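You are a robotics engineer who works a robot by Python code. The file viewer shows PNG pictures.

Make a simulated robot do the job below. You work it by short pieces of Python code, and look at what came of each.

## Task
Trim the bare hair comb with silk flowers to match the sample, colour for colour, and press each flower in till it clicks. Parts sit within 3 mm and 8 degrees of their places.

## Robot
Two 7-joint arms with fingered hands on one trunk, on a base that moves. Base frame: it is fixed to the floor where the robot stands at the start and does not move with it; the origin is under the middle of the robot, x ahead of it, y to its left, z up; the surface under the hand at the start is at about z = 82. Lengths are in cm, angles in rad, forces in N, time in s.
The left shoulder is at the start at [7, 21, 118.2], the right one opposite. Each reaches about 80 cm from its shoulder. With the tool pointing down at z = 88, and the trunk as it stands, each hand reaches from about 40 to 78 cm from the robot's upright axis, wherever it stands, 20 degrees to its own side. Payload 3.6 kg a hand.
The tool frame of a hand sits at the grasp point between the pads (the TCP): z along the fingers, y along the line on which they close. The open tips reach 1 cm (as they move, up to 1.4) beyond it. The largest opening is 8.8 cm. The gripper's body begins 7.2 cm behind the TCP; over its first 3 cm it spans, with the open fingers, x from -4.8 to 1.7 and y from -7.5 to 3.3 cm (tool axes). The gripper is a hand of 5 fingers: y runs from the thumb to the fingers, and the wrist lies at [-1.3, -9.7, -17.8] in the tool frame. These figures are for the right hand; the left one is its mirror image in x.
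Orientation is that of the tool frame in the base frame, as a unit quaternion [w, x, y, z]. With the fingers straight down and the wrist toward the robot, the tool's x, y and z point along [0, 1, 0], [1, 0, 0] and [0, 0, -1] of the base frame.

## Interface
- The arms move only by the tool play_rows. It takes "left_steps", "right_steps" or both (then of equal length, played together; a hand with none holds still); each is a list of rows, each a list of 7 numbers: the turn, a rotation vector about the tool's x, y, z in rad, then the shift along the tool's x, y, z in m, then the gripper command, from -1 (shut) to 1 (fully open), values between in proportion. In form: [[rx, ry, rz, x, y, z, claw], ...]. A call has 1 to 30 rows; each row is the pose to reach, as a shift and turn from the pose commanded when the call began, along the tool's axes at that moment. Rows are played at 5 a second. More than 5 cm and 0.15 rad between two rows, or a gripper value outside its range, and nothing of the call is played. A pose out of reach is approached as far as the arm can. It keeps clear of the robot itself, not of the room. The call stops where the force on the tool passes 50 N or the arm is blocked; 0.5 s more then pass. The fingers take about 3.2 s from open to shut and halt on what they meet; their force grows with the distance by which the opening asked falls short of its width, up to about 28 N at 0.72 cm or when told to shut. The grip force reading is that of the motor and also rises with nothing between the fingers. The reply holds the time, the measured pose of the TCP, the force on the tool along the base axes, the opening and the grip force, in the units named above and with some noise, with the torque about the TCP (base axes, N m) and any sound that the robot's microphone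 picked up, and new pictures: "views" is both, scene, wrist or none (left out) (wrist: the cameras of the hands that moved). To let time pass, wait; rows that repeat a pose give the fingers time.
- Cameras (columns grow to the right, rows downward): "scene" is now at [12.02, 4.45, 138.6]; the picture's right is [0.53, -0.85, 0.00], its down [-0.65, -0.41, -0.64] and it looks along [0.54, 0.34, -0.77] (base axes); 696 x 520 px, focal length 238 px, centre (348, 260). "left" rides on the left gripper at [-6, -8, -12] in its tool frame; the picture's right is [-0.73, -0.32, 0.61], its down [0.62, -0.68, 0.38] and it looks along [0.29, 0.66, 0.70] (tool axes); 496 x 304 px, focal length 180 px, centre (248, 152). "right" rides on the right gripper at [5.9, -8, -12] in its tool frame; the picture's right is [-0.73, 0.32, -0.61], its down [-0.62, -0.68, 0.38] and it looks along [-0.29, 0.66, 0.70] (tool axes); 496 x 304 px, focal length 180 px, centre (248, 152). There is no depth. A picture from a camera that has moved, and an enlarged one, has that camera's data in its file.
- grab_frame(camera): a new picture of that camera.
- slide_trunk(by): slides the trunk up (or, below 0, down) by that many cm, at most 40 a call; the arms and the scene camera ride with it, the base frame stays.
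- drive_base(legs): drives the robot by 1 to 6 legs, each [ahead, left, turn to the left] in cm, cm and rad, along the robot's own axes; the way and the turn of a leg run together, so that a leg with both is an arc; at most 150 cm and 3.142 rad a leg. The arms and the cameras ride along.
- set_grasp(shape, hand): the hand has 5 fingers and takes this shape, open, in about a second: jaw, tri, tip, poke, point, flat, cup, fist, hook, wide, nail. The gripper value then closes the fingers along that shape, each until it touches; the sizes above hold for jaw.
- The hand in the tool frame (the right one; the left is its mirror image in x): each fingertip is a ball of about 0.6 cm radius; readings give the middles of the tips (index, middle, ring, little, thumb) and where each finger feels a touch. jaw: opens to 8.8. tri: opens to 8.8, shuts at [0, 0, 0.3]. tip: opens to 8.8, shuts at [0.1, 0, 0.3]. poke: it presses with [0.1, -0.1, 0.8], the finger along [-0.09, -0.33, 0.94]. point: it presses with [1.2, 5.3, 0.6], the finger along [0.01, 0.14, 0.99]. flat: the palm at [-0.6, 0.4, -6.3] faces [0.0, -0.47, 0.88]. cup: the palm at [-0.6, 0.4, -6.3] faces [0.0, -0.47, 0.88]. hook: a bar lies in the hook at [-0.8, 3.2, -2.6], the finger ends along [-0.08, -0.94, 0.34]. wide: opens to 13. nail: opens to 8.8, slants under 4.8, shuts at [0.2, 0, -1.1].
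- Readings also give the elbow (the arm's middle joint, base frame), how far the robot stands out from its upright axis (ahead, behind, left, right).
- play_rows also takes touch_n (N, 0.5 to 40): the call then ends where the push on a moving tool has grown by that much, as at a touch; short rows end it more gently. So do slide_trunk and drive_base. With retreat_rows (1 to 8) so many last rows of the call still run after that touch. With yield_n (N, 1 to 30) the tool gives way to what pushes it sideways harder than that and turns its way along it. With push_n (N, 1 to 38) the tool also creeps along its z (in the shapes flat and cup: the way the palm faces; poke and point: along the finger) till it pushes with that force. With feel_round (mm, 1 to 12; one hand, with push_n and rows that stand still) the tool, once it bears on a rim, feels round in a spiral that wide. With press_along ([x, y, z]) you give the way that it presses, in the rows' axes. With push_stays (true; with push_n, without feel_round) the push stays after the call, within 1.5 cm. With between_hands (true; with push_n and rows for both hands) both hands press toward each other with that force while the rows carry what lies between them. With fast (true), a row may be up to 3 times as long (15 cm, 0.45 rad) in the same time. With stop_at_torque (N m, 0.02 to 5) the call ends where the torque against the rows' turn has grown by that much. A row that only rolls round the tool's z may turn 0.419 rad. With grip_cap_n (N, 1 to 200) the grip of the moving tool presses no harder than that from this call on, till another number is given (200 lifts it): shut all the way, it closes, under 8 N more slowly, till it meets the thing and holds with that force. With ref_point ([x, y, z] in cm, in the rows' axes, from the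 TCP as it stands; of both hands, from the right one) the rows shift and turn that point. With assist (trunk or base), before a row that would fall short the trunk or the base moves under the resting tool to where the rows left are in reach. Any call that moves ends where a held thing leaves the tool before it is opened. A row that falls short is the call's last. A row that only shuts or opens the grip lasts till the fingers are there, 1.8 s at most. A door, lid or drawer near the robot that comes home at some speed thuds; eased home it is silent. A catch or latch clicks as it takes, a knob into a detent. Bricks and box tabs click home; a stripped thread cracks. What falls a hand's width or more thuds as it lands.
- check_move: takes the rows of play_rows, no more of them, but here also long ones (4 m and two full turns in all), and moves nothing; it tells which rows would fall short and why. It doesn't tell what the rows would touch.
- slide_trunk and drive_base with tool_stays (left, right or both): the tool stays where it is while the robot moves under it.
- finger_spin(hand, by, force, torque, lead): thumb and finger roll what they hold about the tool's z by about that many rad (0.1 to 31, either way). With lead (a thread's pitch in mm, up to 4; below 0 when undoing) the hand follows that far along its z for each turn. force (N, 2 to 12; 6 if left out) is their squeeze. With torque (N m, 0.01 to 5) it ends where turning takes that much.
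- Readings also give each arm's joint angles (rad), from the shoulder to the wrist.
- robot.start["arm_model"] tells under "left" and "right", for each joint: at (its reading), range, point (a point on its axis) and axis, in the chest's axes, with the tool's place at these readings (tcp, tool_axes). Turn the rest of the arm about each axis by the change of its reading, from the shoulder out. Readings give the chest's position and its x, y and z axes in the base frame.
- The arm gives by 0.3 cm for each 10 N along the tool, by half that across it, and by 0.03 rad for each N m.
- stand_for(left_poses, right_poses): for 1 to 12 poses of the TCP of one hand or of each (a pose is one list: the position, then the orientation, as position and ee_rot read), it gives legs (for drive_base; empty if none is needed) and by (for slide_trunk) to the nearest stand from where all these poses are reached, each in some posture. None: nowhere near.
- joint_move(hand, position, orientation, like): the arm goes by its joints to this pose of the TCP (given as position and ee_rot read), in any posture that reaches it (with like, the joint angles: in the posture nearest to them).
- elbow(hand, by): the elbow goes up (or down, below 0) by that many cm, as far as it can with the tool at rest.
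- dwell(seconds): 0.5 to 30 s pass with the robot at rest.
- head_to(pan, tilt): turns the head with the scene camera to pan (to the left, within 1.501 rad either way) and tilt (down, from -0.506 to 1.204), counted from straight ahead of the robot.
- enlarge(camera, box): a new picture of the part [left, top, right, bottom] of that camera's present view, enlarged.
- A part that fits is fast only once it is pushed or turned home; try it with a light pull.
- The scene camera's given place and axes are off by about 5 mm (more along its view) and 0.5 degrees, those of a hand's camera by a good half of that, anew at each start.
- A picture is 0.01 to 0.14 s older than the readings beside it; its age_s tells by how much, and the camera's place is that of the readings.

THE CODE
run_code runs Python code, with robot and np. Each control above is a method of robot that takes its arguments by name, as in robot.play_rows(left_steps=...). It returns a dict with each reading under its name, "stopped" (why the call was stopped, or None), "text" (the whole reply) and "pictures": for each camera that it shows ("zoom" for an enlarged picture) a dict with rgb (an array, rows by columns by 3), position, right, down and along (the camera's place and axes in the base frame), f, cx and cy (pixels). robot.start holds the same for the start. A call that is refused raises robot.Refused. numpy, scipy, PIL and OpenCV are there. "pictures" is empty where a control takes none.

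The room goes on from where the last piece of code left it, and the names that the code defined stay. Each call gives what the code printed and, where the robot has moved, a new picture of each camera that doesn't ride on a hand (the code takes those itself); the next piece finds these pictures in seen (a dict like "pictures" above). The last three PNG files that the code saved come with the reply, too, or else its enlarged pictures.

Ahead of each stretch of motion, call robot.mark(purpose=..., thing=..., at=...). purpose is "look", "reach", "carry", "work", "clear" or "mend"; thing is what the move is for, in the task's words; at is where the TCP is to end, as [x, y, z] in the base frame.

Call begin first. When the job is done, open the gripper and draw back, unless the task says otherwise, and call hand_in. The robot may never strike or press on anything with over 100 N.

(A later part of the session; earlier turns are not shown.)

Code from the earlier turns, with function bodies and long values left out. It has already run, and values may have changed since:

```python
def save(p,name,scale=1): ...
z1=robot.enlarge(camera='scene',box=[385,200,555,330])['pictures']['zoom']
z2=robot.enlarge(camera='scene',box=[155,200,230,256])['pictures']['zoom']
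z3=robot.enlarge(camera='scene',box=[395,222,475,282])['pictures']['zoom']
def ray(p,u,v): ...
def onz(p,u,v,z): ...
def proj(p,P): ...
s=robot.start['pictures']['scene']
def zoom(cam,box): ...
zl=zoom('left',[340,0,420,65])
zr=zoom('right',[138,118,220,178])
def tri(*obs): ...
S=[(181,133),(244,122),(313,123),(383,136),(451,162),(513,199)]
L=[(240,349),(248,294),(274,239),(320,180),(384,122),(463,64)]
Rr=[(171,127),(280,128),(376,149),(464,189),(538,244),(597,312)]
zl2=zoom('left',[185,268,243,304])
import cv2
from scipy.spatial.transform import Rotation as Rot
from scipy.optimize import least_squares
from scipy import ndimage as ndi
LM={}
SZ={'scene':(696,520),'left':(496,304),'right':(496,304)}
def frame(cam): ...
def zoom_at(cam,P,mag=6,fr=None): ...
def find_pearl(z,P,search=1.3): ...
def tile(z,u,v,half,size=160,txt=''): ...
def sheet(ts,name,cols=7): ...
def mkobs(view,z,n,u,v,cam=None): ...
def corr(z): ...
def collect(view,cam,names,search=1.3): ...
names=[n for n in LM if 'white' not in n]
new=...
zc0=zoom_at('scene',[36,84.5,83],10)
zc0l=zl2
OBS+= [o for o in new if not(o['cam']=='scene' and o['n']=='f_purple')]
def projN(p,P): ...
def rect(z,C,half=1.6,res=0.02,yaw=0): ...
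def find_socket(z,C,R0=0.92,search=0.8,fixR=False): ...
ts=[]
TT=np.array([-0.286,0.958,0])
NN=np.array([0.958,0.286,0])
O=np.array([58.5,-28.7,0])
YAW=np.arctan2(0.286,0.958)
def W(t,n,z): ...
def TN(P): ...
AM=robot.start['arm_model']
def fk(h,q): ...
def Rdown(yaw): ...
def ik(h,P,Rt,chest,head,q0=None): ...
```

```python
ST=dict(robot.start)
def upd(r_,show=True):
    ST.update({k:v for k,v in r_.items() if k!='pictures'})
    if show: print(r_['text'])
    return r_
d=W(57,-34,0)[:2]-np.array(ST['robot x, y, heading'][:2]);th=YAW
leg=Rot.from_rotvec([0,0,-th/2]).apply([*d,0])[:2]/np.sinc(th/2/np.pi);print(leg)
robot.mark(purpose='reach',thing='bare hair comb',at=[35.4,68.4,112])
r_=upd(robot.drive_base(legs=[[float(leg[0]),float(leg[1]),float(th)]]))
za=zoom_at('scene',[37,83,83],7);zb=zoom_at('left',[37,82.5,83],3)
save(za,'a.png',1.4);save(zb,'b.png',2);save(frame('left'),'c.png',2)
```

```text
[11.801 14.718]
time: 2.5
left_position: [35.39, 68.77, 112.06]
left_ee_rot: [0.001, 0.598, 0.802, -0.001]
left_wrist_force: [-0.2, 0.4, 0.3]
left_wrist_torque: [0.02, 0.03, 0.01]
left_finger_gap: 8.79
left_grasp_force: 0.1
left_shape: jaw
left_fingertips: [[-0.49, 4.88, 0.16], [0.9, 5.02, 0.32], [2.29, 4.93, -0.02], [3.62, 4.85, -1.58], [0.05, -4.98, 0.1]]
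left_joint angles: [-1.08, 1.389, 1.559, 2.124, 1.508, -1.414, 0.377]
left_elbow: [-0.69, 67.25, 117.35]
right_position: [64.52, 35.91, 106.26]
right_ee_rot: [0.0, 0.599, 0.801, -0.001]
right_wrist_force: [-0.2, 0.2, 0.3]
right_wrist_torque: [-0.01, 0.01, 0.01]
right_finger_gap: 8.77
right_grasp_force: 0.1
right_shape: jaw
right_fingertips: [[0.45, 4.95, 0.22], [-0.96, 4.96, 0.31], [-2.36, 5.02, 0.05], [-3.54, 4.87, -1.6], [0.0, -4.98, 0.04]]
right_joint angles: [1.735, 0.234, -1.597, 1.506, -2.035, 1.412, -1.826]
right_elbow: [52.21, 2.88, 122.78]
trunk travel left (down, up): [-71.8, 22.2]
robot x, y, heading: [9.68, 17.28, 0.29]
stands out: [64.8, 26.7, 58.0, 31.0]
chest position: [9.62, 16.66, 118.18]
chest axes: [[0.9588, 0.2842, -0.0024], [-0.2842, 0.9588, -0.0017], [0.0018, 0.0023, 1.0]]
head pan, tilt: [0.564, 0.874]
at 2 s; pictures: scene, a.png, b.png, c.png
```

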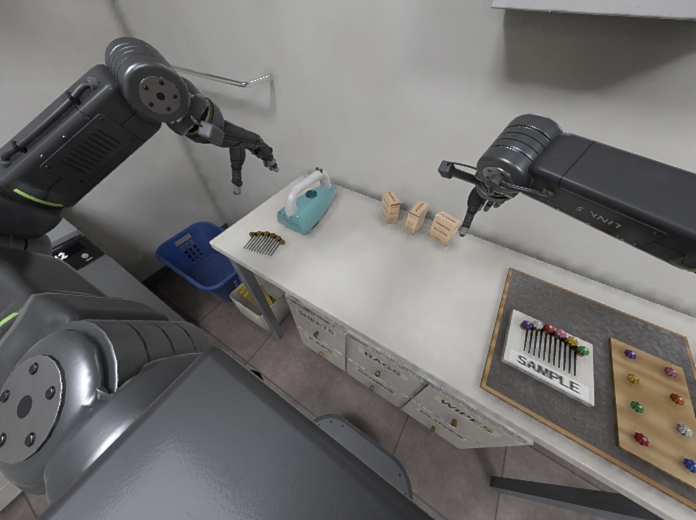

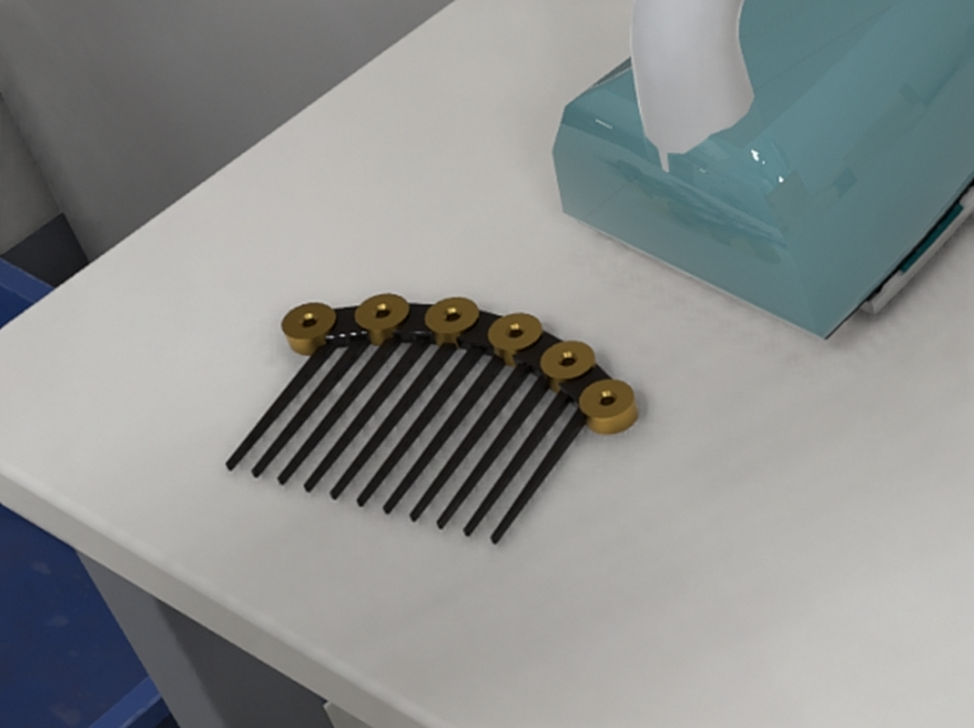

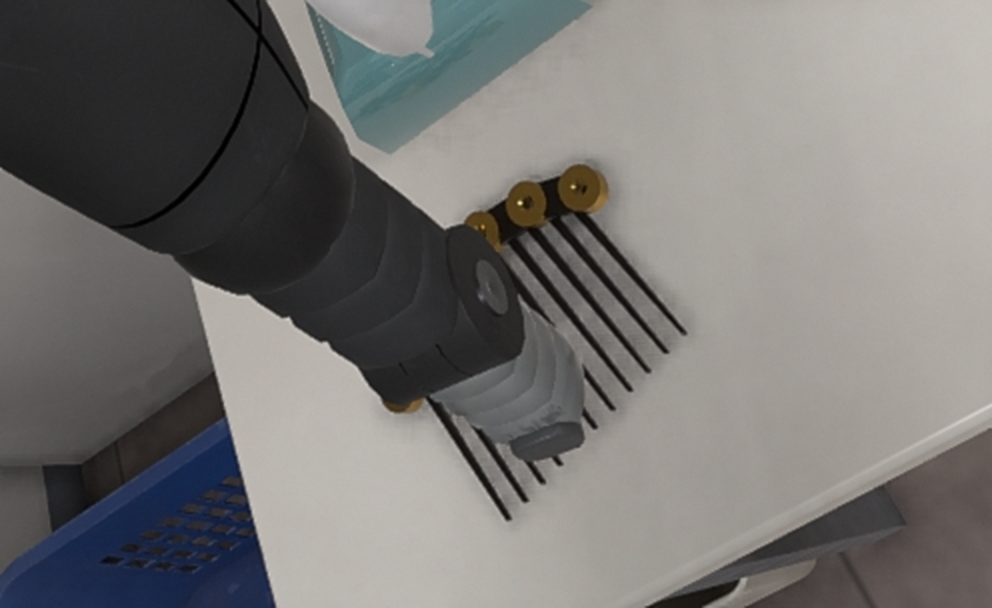

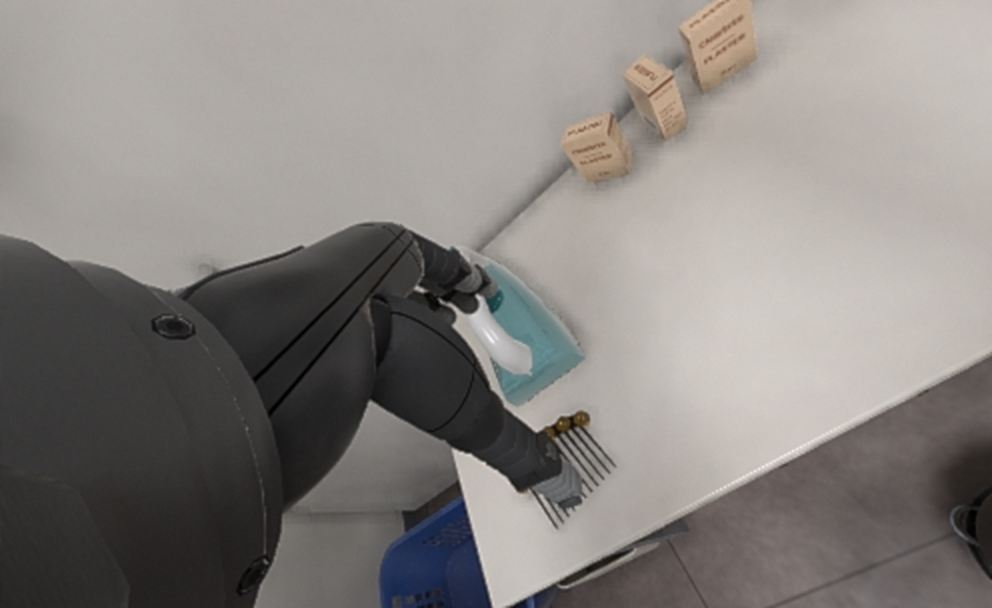

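```python
new=[];ts=[]
for cam in ('scene','right'):
    o,t=collect('1'+cam,cam,names,1.5);new+=o;ts+=t
za=zoom_at('scene',[37,83,83],7)
for i,uv in enumerate([(308,319),(382,312),(452,315),(516,332),(568,359),(607,398)]):
    Q,R_,inl,t=find_socket(za,onz(za,uv[0]/1.4,uv[1]/1.4,83));print(Q,R_,inl);ts.append(t); new.append(mkobs('1scene',za,f'h{i}',*proj(za,Q)))
zb6=zoom_at('left',onz(zb,526/2,203/2,83),6)
for i,uv in [(4,(526,203)),(5,(579,187))]:
    Q,R_,inl,t=find_socket(zb6,onz(zb,uv[0]/2,uv[1]/2,83));print(Q,R_,inl);ts.append(t); new.append(mkobs('1left',zb6,f'h{i}',*proj(zb6,Q)))
sheet(ts,'a.png')
```

```text
[33.46  88.834 83.   ] 0.903353108392592 77
[35.56  87.576 83.   ] 0.9135812945145694 75
[37.289 85.832 83.   ] 0.908916757457769 59
[38.52  83.684 83.   ] 0.9174948626823676 71
[39.168 81.313 83.   ] 0.9130110825916028 60
[39.196 78.862 83.   ] 0.9082036966850676 71
[40.377 80.388 83.   ] 0.8928439377574694 71
[40.414 77.995 83.   ] 0.8866474364524792 87
at 2 s; pictures: a.png
```

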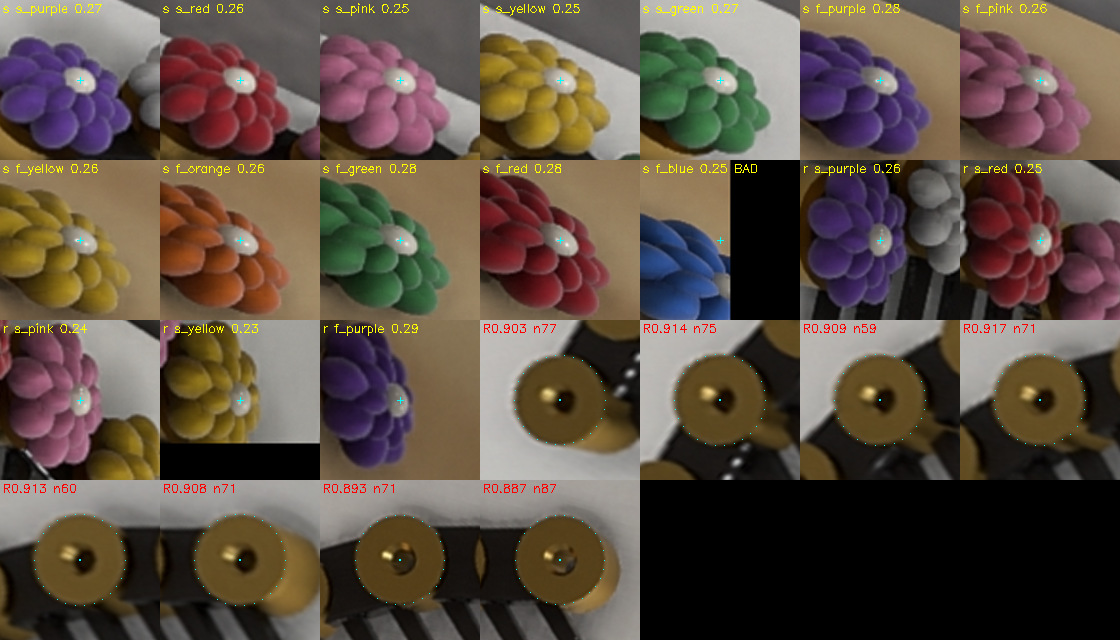

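```python
OBS+=new
CAMS=['scene','left','right'];CAL={c:np.zeros(7) for c in CAMS};VW={}
def group(n): return n[0] if n[0] in 'sfhk' else None
def BA(fs=1e-5,vp=0.04,vr=0.0015,bs=0.05,show=True,extra=None):
    ns=sorted({o['n'] for o in OBS});vs=sorted({o['view'] for o in OBS});gs=sorted({group(n) for n in ns}-{None})
    ci=np.array([CAMS.index(o['cam']) for o in OBS]);ni=np.array([ns.index(o['n']) for o in OBS]);vi=np.array([vs.index(o['view']) for o in OBS])
    pos=np.array([o['pos'] for o in OBS]);Rs=np.array([o['R'] for o in OBS]);xy=np.array([[o['x'],o['y']] for o in OBS]);b0=np.array([o['view'][0]=='0' for o in OBS])
    x0=np.r_[np.concatenate([CAL[c] for c in CAMS]),np.zeros(3),np.zeros(6*len(vs)),np.concatenate([LM[n] for n in ns])]
    gi=[[i for i,n in enumerate(ns) if group(n)==g] for g in gs]
    sg=np.array([[.4,.4,.7,.009,.009,.009,fs],[.25,.25,.4,.005,.005,.005,fs],[.25,.25,.4,.005,.005,.005,fs]])
    def un(x): return x[:21].reshape(3,7),x[21:24],x[24:24+6*len(vs)].reshape(-1,6),x[24+6*len(vs):].reshape(-1,3)
    def f(x,raw=False):
        c,b,v,P=un(x);Q=P[ni].copy();Q[b0]+=np.c_[b[0]-b[2]*Q[b0,1],b[1]+b[2]*Q[b0,0],0*Q[b0,0]]
        q=np.einsum('nij,ni->nj',Rs,Q-pos)-c[ci,:3]-v[vi,:3]
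        q=Rot.from_rotvec(-(c[ci,3:6]+v[vi,3:])).apply(q)
        e=q[:,:2]/q[:,2:]*(1+c[ci,6:7])-xy
        if raw: return e*q[:,2:]
        e=e/np.hypot(0.0003,0.012/q[:,2:])
        return np.r_[e.ravel(),(c/sg).ravel(),b/[bs,bs,bs/60],(v/([vp]*3+[vr]*3)).ravel(),np.concatenate([(P[g,2]-P[g,2].mean())/0.01 for g in gi]),extra(dict(zip(ns,P))) if extra else []]
    s_=least_squares(f,x0,x_scale='jac');c,b,v,P=un(s_.x)
    sd=un(np.sqrt(np.diag(np.linalg.pinv(s_.jac.T@s_.jac))))
    for i,k in enumerate(CAMS): CAL[k]=c[i]
    for i,k in enumerate(ns): LM[k]=P[i]
    for i,k in enumerate(vs): VW[k]=v[i]
    print('cost',round(2*s_.cost,1),'nobs',len(OBS),'rms cm',np.sqrt((f(s_.x,True)**2).mean()).round(4),'base',b)
    for i,k in enumerate(CAMS): print(k,c[i,:3],np.degrees(c[i,3:6]),c[i,6].round(4),'sd',sd[0][i,:3])
    if show:
        for i,k in enumerate(vs): print(k,v[i,:3],np.degrees(v[i,3:]))
        for i,k in enumerate(ns): print(k,P[i],sd[3][i])
BA(show=False);BA(bs=1,show=False);BA(fs=0.01,show=False);BA(fs=0.01,bs=1,show=False);BA(bs=1)
```

```text
cost 18.4 nobs 59 rms cm 0.0059 base [-0.001 -0.002 -0.   ]
scene [ 0.333 -0.307  0.638] [-0.215  0.5   -0.156] 0.0 sd [0.185 0.194 0.228]
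left [-0.055  0.248 -0.13 ] [-0.057 -0.132  0.047] -0.0 sd [0.188 0.175 0.249]
right [0.102 0.098 0.042] [ 0.122 -0.006  0.231] -0.0 sd [0.188 0.187 0.278]
cost 18.3 nobs 59 rms cm 0.0058 base [-0.01  -0.067 -0.   ]
scene [ 0.337 -0.339  0.71 ] [-0.213  0.496 -0.159] 0.0 sd [0.216 0.235 0.363]
left [-0.034  0.218 -0.132] [-0.055 -0.132  0.045] -0.0 sd [0.208 0.213 0.261]
right [0.082 0.094 0.007] [ 0.125 -0.008  0.229] -0.0 sd [0.205 0.19  0.309]
cost 18.0 nobs 59 rms cm 0.0058 base [-0.002 -0.004 -0.   ]
scene [ 0.307 -0.295  0.528] [-0.197  0.487 -0.154] 0.0013 sd [0.195 0.22  0.322]
left [-0.075  0.267 -0.078] [-0.05  -0.12   0.056] -0.0024 sd [0.191 0.177 0.317]
right [0.119 0.114 0.055] [ 0.12  -0.054  0.229] -0.0032 sd [0.191 0.191 0.316]
cost 17.7 nobs 59 rms cm 0.0058 base [-0.022 -0.134 -0.   ]
scene [ 0.312 -0.349  0.634] [-0.182  0.473 -0.162] 0.0019 sd [0.223 0.25  0.394]
left [-0.038  0.209 -0.081] [-0.046 -0.118  0.053] -0.0027 sd [0.208 0.214 0.319]
right [ 0.084  0.109 -0.005] [ 0.127 -0.077  0.224] -0.0042 sd [0.208 0.195 0.339]
cost 18.3 nobs 59 rms cm 0.0058 base [-0.01  -0.067 -0.   ]
scene [ 0.337 -0.339  0.71 ] [-0.213  0.496 -0.159] 0.0 sd [0.216 0.235 0.363]
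left [-0.034  0.218 -0.132] [-0.055 -0.132  0.045] -0.0 sd [0.208 0.213 0.261]
right [0.082 0.094 0.007] [ 0.125 -0.008  0.229] -0.0 sd [0.205 0.19  0.309]
0left [ 0.003 -0.004  0.001] [ 0.029 -0.    -0.009]
0right [-0.002  0.002 -0.009] [ 0.02   0.026 -0.036]
0scene [ 0.002 -0.008 -0.001] [-0.013  0.011  0.01 ]
1left [-0.004  0.009 -0.002] [-0.034 -0.012  0.013]
1right [0.004 0.    0.009] [-0.009 -0.027  0.057]
1scene [0.002 0.005 0.003] [ 0.007  0.003 -0.014]
f_blue [ 64.627 -16.412  84.869] [0.407 0.663 0.466]
f_green [68.4   -7.995 84.87 ] [0.423 0.585 0.466]
f_orange [ 76.166 -13.023  84.871] [0.493 0.638 0.466]
f_pink [ 81.935 -11.327  84.871] [0.542 0.626 0.466]
f_purple [79.958 -4.605 84.87 ] [0.517 0.562 0.466]
f_red [62.64  -9.687 84.87 ] [0.383 0.598 0.466]
f_yellow [74.175 -6.302 84.871] [0.468 0.573 0.466]
h0 [34.537 88.255 82.511] [0.281 0.483 0.526]
h1 [36.63  87.022 82.511] [0.281 0.471 0.526]
h2 [38.352 85.301 82.511] [0.281 0.455 0.526]
h3 [39.572 83.199 82.511] [0.279 0.437 0.526]
h4 [40.22  80.849 82.511] [0.277 0.415 0.526]
h5 [40.255 78.421 82.511] [0.273 0.391 0.526]
s_green [71.674  3.184 86.184] [0.438 0.484 0.452]
s_pink [72.142  8.007 86.18 ] [0.437 0.442 0.452]
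s_purple [68.414 14.137 86.183] [0.401 0.387 0.451]
s_red [71.446 10.352 86.182] [0.429 0.421 0.452]
s_yellow [72.219  5.563 86.181] [0.44  0.464 0.452]
at 2 s; pictures: none, as the robot has not moved
```

```python
BA(show=False)
def corr(z):
    if z.get('corr'): return z
    c=CAL[z['cam']];R_=np.array([z['right'],z['down'],z['along']]).T;R2=R_@Rot.from_rotvec(c[3:6]).as_matrix()
    return dict(z,position=z['position']+R_@c[:3],right=R2[:,0],down=R2[:,1],along=R2[:,2],corr=True)
Hs=np.array([LM[f'h{i}'] for i in range(6)]);print(Hs,np.linalg.norm(np.diff(Hs,axis=0),axis=1))
dv=Hs[0]-Hs[5];CY=np.arctan2(dv[1],dv[0])-np.pi/2;print(CY)
save(zoom_at('scene',Hs[4]+[-1,-1,0],18),'a.png',1.3)
save(zoom_at('left',Hs[4]+[-1,-1.5,0],9),'b.png',2)
zz=zoom_at('right',LM['s_purple']+[-2,-1.5,-1.5],7);save(zz,'c.png',2)
```

```text
cost 18.4 nobs 59 rms cm 0.0059 base [-0.001 -0.002 -0.   ]
scene [ 0.333 -0.307  0.638] [-0.215  0.5   -0.156] 0.0 sd [0.185 0.194 0.228]
left [-0.055  0.248 -0.13 ] [-0.057 -0.132  0.047] -0.0 sd [0.188 0.175 0.249]
right [0.102 0.098 0.042] [ 0.122 -0.006  0.231] -0.0 sd [0.188 0.187 0.278]
[[34.526 88.352 82.41 ]
 [36.624 87.115 82.41 ]
 [38.35  85.39  82.41 ]
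 [39.573 83.283 82.41 ]
 [40.222 80.927 82.41 ]
 [40.257 78.493 82.41 ]] [2.435 2.44  2.437 2.443 2.434]
0.5266007207095429
Traceback (most recent call last):
  File "code11", line 11, in <module>
    zz=zoom_at('right',LM['s_purple']+[-2,-1.5,-1.5],7);save(zz,'c.png',2)
                                                        ~~~~^^^^^^^^^^^^^^
  File "code1", line 5, in save
    im=Image.fromarray(p['rgb'] if isinstance(p,dict) else p)
AttributeError: 'NoneType' object has no attribute '__array_interface__'
at 2 s; pictures: a.png, b.png
```

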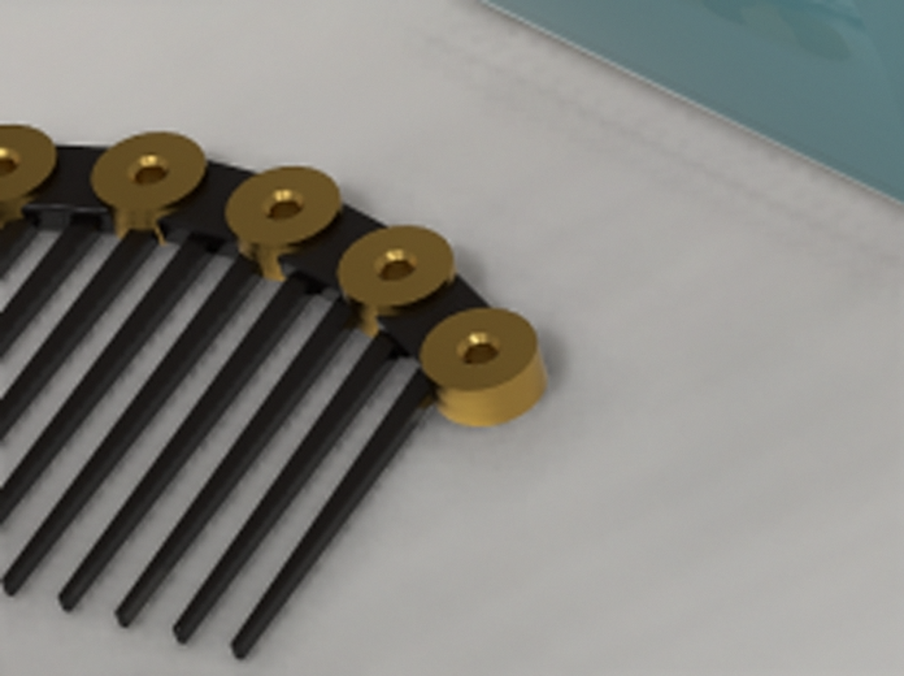

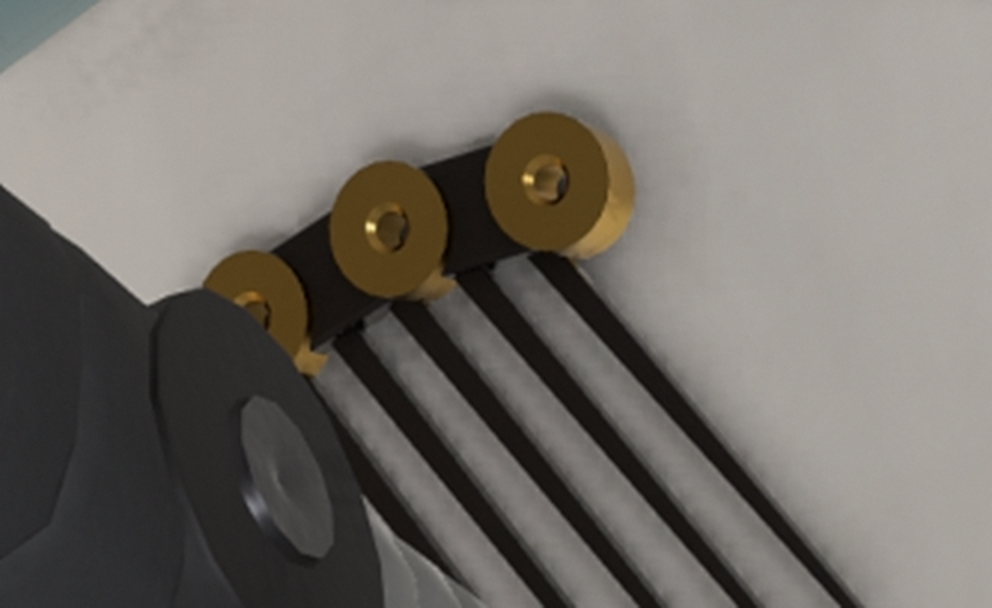

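```python
def q2R(q): return Rot.from_quat([q[1],q[2],q[3],q[0]]).as_matrix()
def R2q(R_): q=Rot.from_matrix(R_).as_quat(); return [float(q[3]),float(q[0]),float(q[1]),float(q[2])]
def pose(h): return np.array(ST[h+'_position'],float),q2R(ST[h+'_ee_rot'])
CMD={h:pose(h) for h in ('left','right')};GR={'left':1.0,'right':1.0}
def gv(gap): return float(np.clip(gap/8.8*2-1,-1,1))
def row(h,P,R_,g):
    p0,R0=CMD[h]; return [float(x) for x in np.r_[Rot.from_matrix(R0.T@R_).as_rotvec(),R0.T@(np.array(P)-p0)/100,g]]
rows=[row('left',Hs[0]+[0,0,6],Rdown(CY),0),row('left',Hs[0]+[0,0,0.2],Rdown(CY),0),row('left',Hs[0]+[0,0,3],Rdown(CY),0)]
for a in np.linspace(0,1,7)[1:]: rows.append(row('left',(1-a)*(Hs[0]+[0,0,3])+a*W(62,15,85.5),Rdown(CY),0))
print(robot.check_move(left_steps=rows)['text'])
for nm,P,y in [('comb',Hs[0],CY),('combup',Hs[0]+[0,0,6],CY),('mid',W(90,13,85),CY),('place',W(62,15,83),CY),('place',W(62,15,83),YAW)]:
    for q0 in ([0.8,1.4,-1.3,2,2.6,-1,1.5],[0.8,1.4,-1.3,2,-2.6,1,-1.5],[0.8,1.4,-1.3,2,1,-1,1],[0.8,1.4,-1.3,2,-1,1,1],ST['left_joint angles']):
        q,e,el=ik('left',P,Rdown(y),np.array(ST['chest position']),0.288,q0);print(nm,round(e,2),q,TN(el))
```

```text
left hand would fall short: row 8, 9 (row 8: joint 1, 2 at its end (1 is at the shoulder); short by 6.4 cm and 0.0 rad; another posture of the arm reaches the last pose; with assist the robot looks for a place from which the rows are in reach)
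left fingertips at the last pose, as now bent (base frame): [[59.3, 36.8, 85.2], [58.7, 38.0, 85.1], [58.0, 39.2, 85.4], [57.2, 40.3, 87.1], [50.5, 32.2, 85.3]]
comb 0.0 [ 0.011  1.393 -0.384  1.259  1.538 -0.521 -0.046] [108.247 -24.249 111.816]
comb 1.12 [ 1.047  1.502 -1.633  1.321 -1.572  0.35  -3.002] [108.647 -22.79  115.647]
comb 0.0 [ 0.011  1.393 -0.384  1.259  1.538 -0.521 -0.046] [108.247 -24.249 111.816]
comb 0.0 [-1.042  1.958 -0.044  1.259  0.527  0.164  1.647] [106.668 -15.676 121.595]
comb 0.0 [-1.118  1.777  0.29   1.259  2.321 -0.197 -0.386] [108.083 -19.429 118.91 ]
combup 0.0 [ 0.394  1.589 -0.823  1.37   1.677 -0.511  0.007] [108.952 -24.603 117.613]
combup 0.98 [ 0.306  1.608 -0.754  1.42  -1.571  0.489 -3.002] [108.969 -24.748 118.114]
combup 0.0 [ 0.394  1.589 -0.823  1.37   1.677 -0.511  0.007] [108.952 -24.603 117.613]
combup 0.0 [-0.699  2.039 -0.34   1.37   0.327  0.192  1.897] [106.023 -16.606 126.478]
combup 0.0 [-0.305  1.322  0.215  1.37   1.367 -0.787 -0.016] [108.143 -26.386 110.818]
mid 0.0 [ 0.931  1.295 -1.382  2.064  0.558 -1.025  1.32 ] [106.971 -17.778 112.115]
mid 0.0 [ 1.017  1.298 -1.479  2.063 -2.583  1.012 -1.797] [106.994 -17.477 112.716]
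mid 0.0 [ 0.931  1.295 -1.382  2.064  0.558 -1.025  1.32 ] [106.971 -17.778 112.114]
mid 0.0 [ 0.931  1.295 -1.382  2.064  0.558 -1.025  1.32 ] [106.971 -17.778 112.114]
mid 0.0 [-1.05   2.187  0.304  2.064  0.448 -0.73   1.989] [102.737  -9.694 125.085]
place 0.0 [ 1.611  0.287 -2.206  1.85   0.76  -1.236  2.148] [ 84.621   3.044 117.819]
place 0.0 [ 1.691  0.223 -2.306  1.849 -2.336  1.162 -0.914] [ 82.878   3.31  120.037]
place 0.0 [ 1.611  0.287 -2.206  1.85   0.76  -1.236  2.148] [ 84.621   3.044 117.819]
place 0.0 [ 1.611  0.287 -2.206  1.85   0.76  -1.236  2.148] [ 84.621   3.044 117.818]
place 11.72 [-1.152  2.566  0.695  2.166  0.755 -0.922  2.159] [ 93.326  -1.751 127.164]
place 0.0 [ 1.472  0.442 -2.041  1.891  0.603 -1.192  1.827] [ 88.973   1.501 114.182]
place 0.0 [ 1.579  0.384 -2.171  1.89  -2.501  1.123 -1.209] [ 87.455   2.276 116.922]
place 0.0 [ 1.472  0.442 -2.041  1.891  0.603 -1.192  1.827] [ 88.973   1.501 114.182]
place 0.0 [ 1.472  0.442 -2.041  1.891  0.603 -1.192  1.827] [ 88.973   1.501 114.182]
place 10.41 [-1.152  2.566  0.663  2.155  0.647 -0.804  2.031] [ 93.387  -1.763 127.095]
at 2 s; pictures: scene
```

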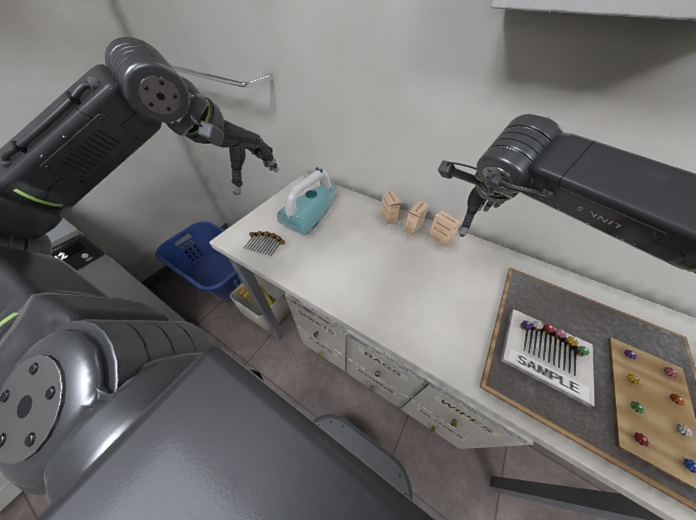

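```python
zac=corr(za)
print('iron',TN(onz(zac,562/1.4,210/1.4,81.8)),TN(onz(zac,826/1.4,337/1.4,81.8)),'h0',TN(Hs[0]))
ch=np.array(ST['chest position']);Rc=Rot.from_rotvec([0,0,0.288]).as_matrix()
PRE=Hs[0]+[0,0,7]
q1,e,el=ik('left',PRE,Rdown(CY),ch,0.288,[0.6,1.3,-0.9,1.37,1.6,-0.6,0]);print(q1,e)
def ik_near(h,P,Rt,qn):
    p=Rc.T@(P-ch);R_=Rc.T@Rt
    def f(q):
        a,b,_=fk(h,q); return np.r_[a-p,30*Rot.from_matrix(b.T@R_).as_rotvec(),0.05*(q-qn)]
    return least_squares(f,np.array(qn,float)).x
for qn in ([0.2,1.3,-0.5,1.37,1.5,-0.7,0],[0.6,1.3,-0.9,1.37,1.6,-0.6,0]):
    q1=ik_near('left',PRE,Rdown(CY),qn);print(q1)
    for a in np.linspace(0,1,6):
        p,R_,_=fk('left',(1-a)*np.array(ST['left_joint angles'])+a*q1);print(TN(Rc@p+ch),R_[:,2])
```

```text
iron [116.199  19.843  81.8  ] [104.042  19.83   81.8  ] h0 [118.992  10.51   82.41 ]
[ 0.459  1.606 -0.871  1.384  1.678 -0.53   0.012] 8.783177615444577e-05
[ 0.17   1.619 -0.605  1.384  1.704 -0.511  0.007]
[ 99.748   5.353 112.313] [ 0.005  0.    -1.   ]
[ 99.721   9.387 107.59 ] [-0.016 -0.127 -0.992]
[101.046  12.411 102.525] [-0.027 -0.192 -0.981]
[104.528  13.966  97.398] [-0.022 -0.192 -0.981]
[110.596  13.519  92.788] [-0.008 -0.127 -0.992]
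[118.992  10.51   89.41 ] [-0.  0. -1.]
[ 0.555  1.603 -0.962  1.384  1.673 -0.534  0.013]
[ 99.748   5.353 112.313] [ 0.005  0.    -1.   ]
[ 99.592   9.516 107.569] [-0.013 -0.13  -0.991]
[100.767  12.686 102.594] [-0.023 -0.191 -0.981]
[104.272  14.32   97.604] [-0.019 -0.186 -0.982]
[110.525  13.802  93.059] [-0.005 -0.119 -0.993]
[118.992  10.51   89.41 ] [-0.  0. -1.]
at 2 s; pictures: none, as the robot has not moved
```

```python
from scipy.spatial.transform import Slerp
PRE=W(117,6.5,95)
q1=ik_near('left',PRE,Rdown(CY),[0.4,1.4,-0.7,1.5,1.6,-0.7,0]);print(q1)
pth=np.array([TN(Rc@fk('left',(1-a)*np.array(ST['left_joint angles'])+a*q1)[0]+ch) for a in np.linspace(0,1,8)]);print(pth)
assert pth[:,1].max()<12.5 and q1[0]>0
robot.mark(purpose='reach',thing='bare hair comb',at=[float(x) for x in Hs[0]])
upd(robot.set_grasp(shape='tip',hand='left'),False);print(ST['left_fingertips'])
r_=upd(robot.joint_move(hand='left',position=[float(x) for x in PRE],orientation=R2q(Rdown(CY)),like=[float(x) for x in q1]))
CMD['left']=(PRE,Rdown(CY))
rows=[row('left',Hs[0]+[0,0,3],Rdown(CY),0),row('left',Hs[0]+[0,0,0.2],Rdown(CY),0),row('left',Hs[0]+[0,0,3],Rdown(CY),0)]
for a in np.linspace(0,1,7)[1:]: rows.append(row('left',(1-a)*(Hs[0]+[0,0,3])+a*W(62,15,85.5),Rdown(CY),0))
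print(robot.check_move(left_steps=rows)['text'])
zb=zoom_at('left',Hs[2],2.5);save(zb,'a.png',2);save(zoom_at('scene',PRE,4),'b.png',1.3)
```

```text
[ 0.483  1.868 -0.959  1.647  1.759 -0.468  0.102]
[[ 99.748   5.353 112.313]
 [ 97.274   8.601 109.137]
 [ 95.812  11.041 106.143]
 [ 96.065  12.65  103.271]
 [ 98.474  13.344 100.622]
 [103.1    12.856  98.365]
 [109.544  10.735  96.563]
 [116.949   6.497  95.   ]]
Traceback (most recent call last):
  File "code14", line 6, in <module>
    assert pth[:,1].max()<12.5 and q1[0]>0
           ^^^^^^^^^^^^^^^^^^^^^^^^^^^^^^^
AssertionError
at 2 s; pictures: none, as the robot has not moved
```

```python
fr=frame('scene');fr['cam']='scene';fr=corr(fr)
for uv in [(289,195),(297,183),(320,172)]:
    o,d=ray(fr,*uv);k=(110-(o-O)@TT)/(d@TT);hp=TN(o+k*d);print('handle',hp);assert hp[1]>20.5
robot.mark(purpose='reach',thing='bare hair comb',at=[float(x) for x in Hs[0]])
upd(robot.set_grasp(shape='tip',hand='left'),False);print(ST['left_fingertips'])
r_=upd(robot.joint_move(hand='left',position=[float(x) for x in PRE],orientation=R2q(Rdown(CY)),like=[float(x) for x in q1]))
CMD['left']=(PRE,Rdown(CY))
rows=[row('left',Hs[0]+[0,0,3],Rdown(CY),0),row('left',Hs[0]+[0,0,0.2],Rdown(CY),0),row('left',Hs[0]+[0,0,3],Rdown(CY),0)]
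for a in np.linspace(0,1,7)[1:]: rows.append(row('left',(1-a)*(Hs[0]+[0,0,3])+a*W(62,15,85.5),Rdown(CY),0))
print(robot.check_move(left_steps=rows)['text'])
zb=zoom_at('left',Hs[2],2.5);save(zb,'a.png',2);save(zoom_at('scene',PRE,4),'b.png',1.3)
```

```text
handle [110.     22.118  94.155]
handle [110.     26.417  96.046]
handle [110.     38.294  93.987]
[[0.05, 4.86, 0.23], [0.82, -0.21, -3.55], [2.09, -0.57, -4.4], [3.16, -0.63, -4.58], [0.05, -4.98, 0.1]]
time: 6.9
left_position: [31.44, 85.3, 95.01]
left_ee_rot: [0.001, 0.5, 0.866, -0.001]
left_wrist_force: [-0.2, -0.3, 0.2]
left_wrist_torque: [-0.01, 0.02, 0.04]
left_finger_gap: 8.6
left_grasp_force: 0.2
left_shape: tip
left_fingertips: [[0.05, 4.86, 0.23], [0.79, -0.32, -3.9], [2.12, -0.6, -4.56], [2.97, -0.67, -5.18], [0.05, -4.98, 0.1]]
left_joint angles: [-0.635, 1.182, 0.817, 1.658, 1.246, -1.087, 0.044]
left_elbow: [-2.22, 65.47, 109.13]
right_position: [64.53, 35.88, 106.26]
right_ee_rot: [0.0, 0.599, 0.801, -0.001]
right_wrist_force: [0.5, 0.9, 0.0]
right_wrist_torque: [0.01, 0.03, 0.01]
right_finger_gap: 8.77
right_grasp_force: 0.1
right_shape: jaw
right_fingertips: [[0.45, 4.95, 0.22], [-0.96, 4.96, 0.31], [-2.36, 5.02, 0.05], [-3.54, 4.87, -1.6], [0.0, -4.98, 0.04]]
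right_joint angles: [1.738, 0.236, -1.592, 1.506, -2.032, 1.415, -1.829]
right_elbow: [52.35, 2.84, 123.19]
trunk travel left (down, up): [-71.8, 22.2]
robot x, y, heading: [9.68, 17.28, 0.29]
stands out: [64.8, 26.7, 65.4, 31.0]
chest position: [9.56, 16.7, 117.9]
chest axes: [[0.9588, 0.2842, -0.0023], [-0.2842, 0.9588, -0.0018], [0.0017, 0.0024, 1.0]]
head pan, tilt: [0.564, 0.874]
every row is in reach
left fingertips at the last pose, as now bent (base frame): [[59.3, 37.4, 85.3], [54.5, 35.5, 89.4], [53.6, 36.5, 90.1], [53.0, 37.2, 90.7], [50.8, 32.5, 85.4]]
at 7 s; pictures: scene, a.png, b.png
```

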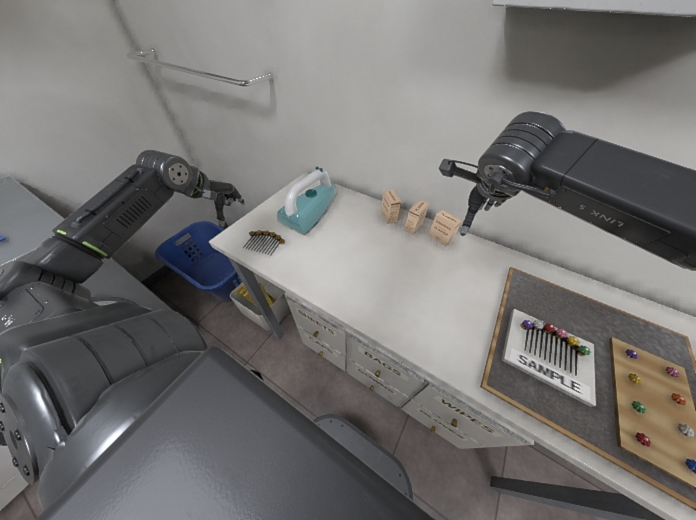

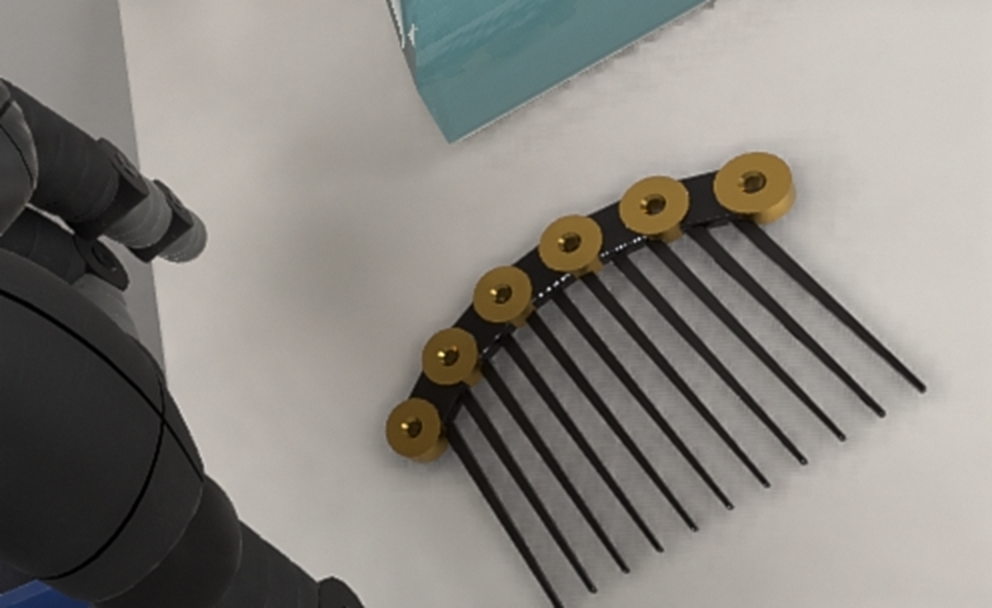

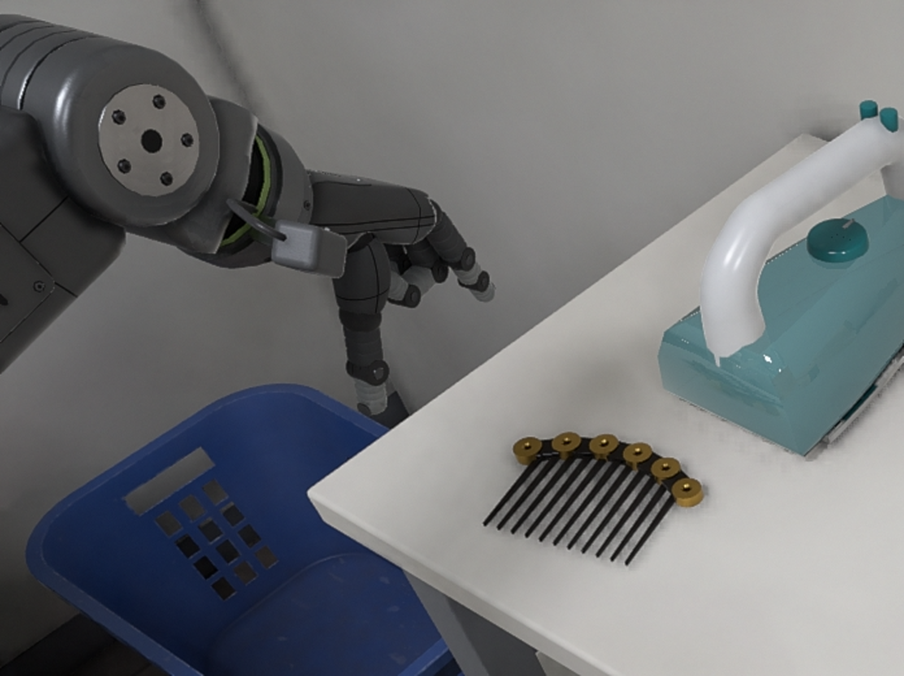

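```python
def sockets(view,cam,ns,search=0.7,mag=5):
    fr=frame(cam);fr['cam']=cam;fr=corr(fr);out=[];ts=[];res={}
    for n in ns:
        z=zoom_at(cam,LM[n],mag,fr)
        if z is None: continue
        Q,R_,inl,t=find_socket(corr(z),LM[n],0.9,search);cv2.putText(t,cam[0]+' '+n,(2,155),0,0.4,(255,0,0),1);ts.append(t)
        if inl>=45: out.append(mkobs(view,z,n,*proj(corr(z),Q)));res[n]=Q
        print(cam,n,Q-LM[n],round(R_,3),inl)
    return out,ts,res
HN=[f'h{i}' for i in range(6)]
o,ts,_=sockets('2left','left',HN);OBS+=o;sheet(ts,'a.png',6);BA(show=False);print([LM[n] for n in HN])
def path(h,wps,vmax=3.5,wmax=0.12,ease=True,n=None):
    # wps: list of (P,R,grip); smooth start/stop along the polyline with rounded corners
    p0,R0=CMD[h];Ps=np.array([p0]+[np.array(w[0],float) for w in wps]);Rs=Rot.from_matrix([R0]+[w[1] for w in wps]);Gs=np.array([GR[h]]+[w[2] for w in wps])
    c=np.r_[0,np.cumsum([max(np.linalg.norm(Ps[i+1]-Ps[i])/vmax,(Rs[i].inv()*Rs[i+1]).magnitude()/wmax,abs(Gs[i+1]-Gs[i])/0.16,1e-3) for i in range(len(wps))])]
    n=n or int(min(30,max(1,np.ceil(c[-1])+(2 if ease else 0))))
    w=np.ones(n)
    if ease and n>=5: w[[0,-1]]=0.33;w[[1,-2]]=0.67
    ss=np.minimum(np.cumsum(w)/w.sum()*c[-1],c[-1]);sl=Slerp(c,Rs)
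    return [(np.array([np.interp(x,c,Ps[:,k]) for k in range(3)]),sl(x).as_matrix(),float(np.interp(x,c,Gs))) for x in ss]
def brief(r_,hs):
    skip=('shape','joint angles','elbow','trunk','robot x','stands','chest','head')
    for ln in r_['text'].split('\n'):
        k=ln.split(':')[0]
        if k in ST and (any(s_ in k for s_ in skip) or (k.split('_')[0] in ('left','right') and k.split('_')[0] not in hs)): continue
        print(ln)
def play(P,quiet=False,**kw):
    r_=robot.play_rows(**{h+'_steps':[row(h,*w) for w in ws] for h,ws in P.items()},**kw);upd(r_,False)
    for h,ws in P.items():
        GR[h]=ws[-1][2]
        if r_['stopped'] or 'push_n' in kw or 'yield_n' in kw or np.linalg.norm(pose(h)[0]-ws[-1][0])>0.5: CMD[h]=pose(h)
        else: CMD[h]=(np.array(ws[-1][0],float),ws[-1][1])
    if not quiet or r_['stopped']: brief(r_,list(P))
    return r_
def go(h,wps,vmax=3.5,quiet=False,**kw): return play({h:path(h,wps,vmax)},quiet,**kw)
robot.mark(purpose='reach',thing='bare hair comb',at=[float(x) for x in LM['h0']])
GY=CY+0.03
go('left',[(LM['h0']+[0,0,3.0],Rdown(GY),gv(3.4))])
save(zoom_at('left',LM['h0']+[0,0,1.5],3),'b.png',2)
```

```text
left h0 [-0.006 -0.139  0.   ] 0.896 89
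left h1 [-0.007 -0.131  0.   ] 0.9 73
left h2 [-0.013 -0.128  0.   ] 0.902 77
left h3 [-0.007 -0.125  0.   ] 0.901 78
left h4 [-0.008 -0.119  0.   ] 0.899 86
left h5 [-0.012 -0.116  0.   ] 0.896 87
cost 19.3 nobs 65 rms cm 0.0058 base [-0.001 -0.007 -0.   ]
scene [ 0.336 -0.295  0.694] [-0.208  0.537 -0.173] 0.0 sd [0.183 0.187 0.217]
left [-0.078  0.21  -0.072] [-0.058 -0.06   0.023] -0.0 sd [0.183 0.161 0.232]
right [0.108 0.106 0.059] [0.138 0.023 0.232] -0.0 sd [0.187 0.182 0.274]
[array([34.569, 88.236, 82.411]), array([36.665, 87.008, 82.411]), array([38.387, 85.287, 82.411]), array([39.613, 83.185, 82.411]), array([40.261, 80.836, 82.411]), array([40.296, 78.407, 82.41 ])]
time: 9.7
left_position: [34.66, 88.45, 85.41]
left_ee_rot: [0.001, 0.486, 0.874, 0.0]
left_wrist_force: [-0.6, -0.3, -0.6]
left_wrist_torque: [-0.02, -0.01, 0.01]
left_finger_gap: 3.36
left_grasp_force: 0.1
left_fingertips: [[0.01, 2.21, 0.31], [0.67, -0.23, -4.01], [2.12, -0.6, -4.56], [2.97, -0.67, -5.18], [-0.04, -2.29, 0.16]]
left joints allow a turn about the tool's z of: [0.873, -1.222]
at 10 s; pictures: scene, a.png, b.png
```

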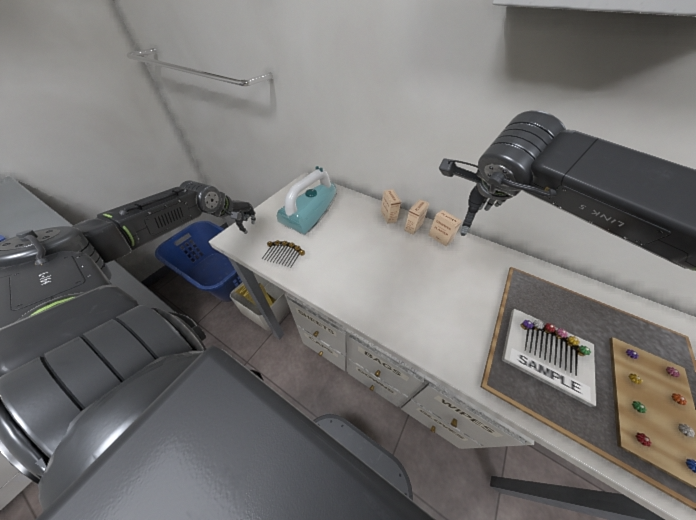

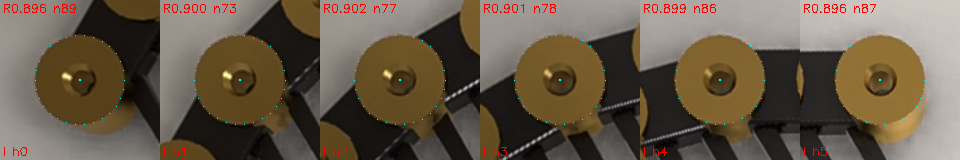

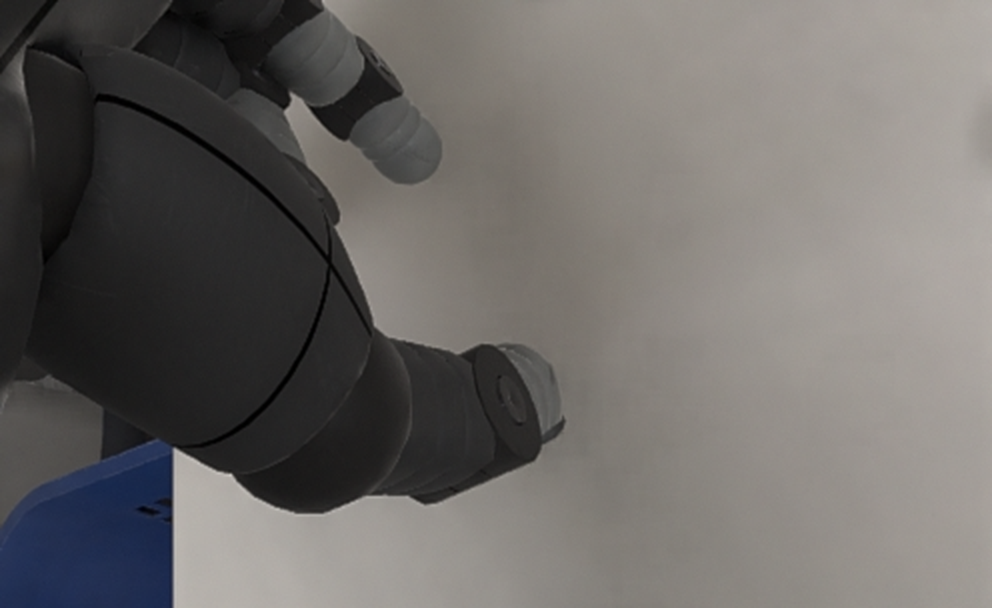

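```python
print(ST['text'])
fl=frame('left');fl['cam']='left';save(fl,'a.png',2)
zs_=zoom('scene',[205,190,330,284]);zs_['cam']='scene';save(zs_,'b.png',1.4)
```

```text
time: 9.7
left_position: [34.66, 88.45, 85.41]
left_ee_rot: [0.001, 0.486, 0.874, 0.0]
left_wrist_force: [-0.6, -0.3, -0.6]
left_wrist_torque: [-0.02, -0.01, 0.01]
left_finger_gap: 3.36
left_grasp_force: 0.1
left_shape: tip
left_fingertips: [[0.01, 2.21, 0.31], [0.67, -0.23, -4.01], [2.12, -0.6, -4.56], [2.97, -0.67, -5.18], [-0.04, -2.29, 0.16]]
left_joint angles: [-0.276, 1.361, 0.061, 1.354, 1.384, -0.667, 0.054]
left_elbow: [2.37, 67.58, 111.31]
right_position: [64.51, 35.88, 106.27]
right_ee_rot: [0.0, 0.599, 0.801, -0.001]
right_wrist_force: [0.5, 0.0, 0.7]
right_wrist_torque: [0.0, 0.03, -0.05]
right_finger_gap: 8.77
right_grasp_force: 0.0
right_shape: jaw
right_fingertips: [[0.45, 4.95, 0.22], [-0.96, 4.96, 0.31], [-2.36, 5.02, 0.05], [-3.54, 4.87, -1.6], [0.0, -4.98, 0.04]]
right_joint angles: [1.738, 0.236, -1.592, 1.508, -2.032, 1.415, -1.829]
right_elbow: [52.48, 2.47, 122.84]
left joints allow a turn about the tool's z of: [0.873, -1.222]
trunk travel left (down, up): [-71.5, 22.5]
robot x, y, heading: [9.68, 17.28, 0.29]
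stands out: [64.8, 26.7, 67.4, 31.0]
chest position: [9.58, 16.72, 117.86]
chest axes: [[0.9588, 0.2842, -0.0025], [-0.2842, 0.9588, -0.0019], [0.0018, 0.0026, 1.0]]
head pan, tilt: [0.564, 0.874]
at 10 s; pictures: a.png, b.png
```

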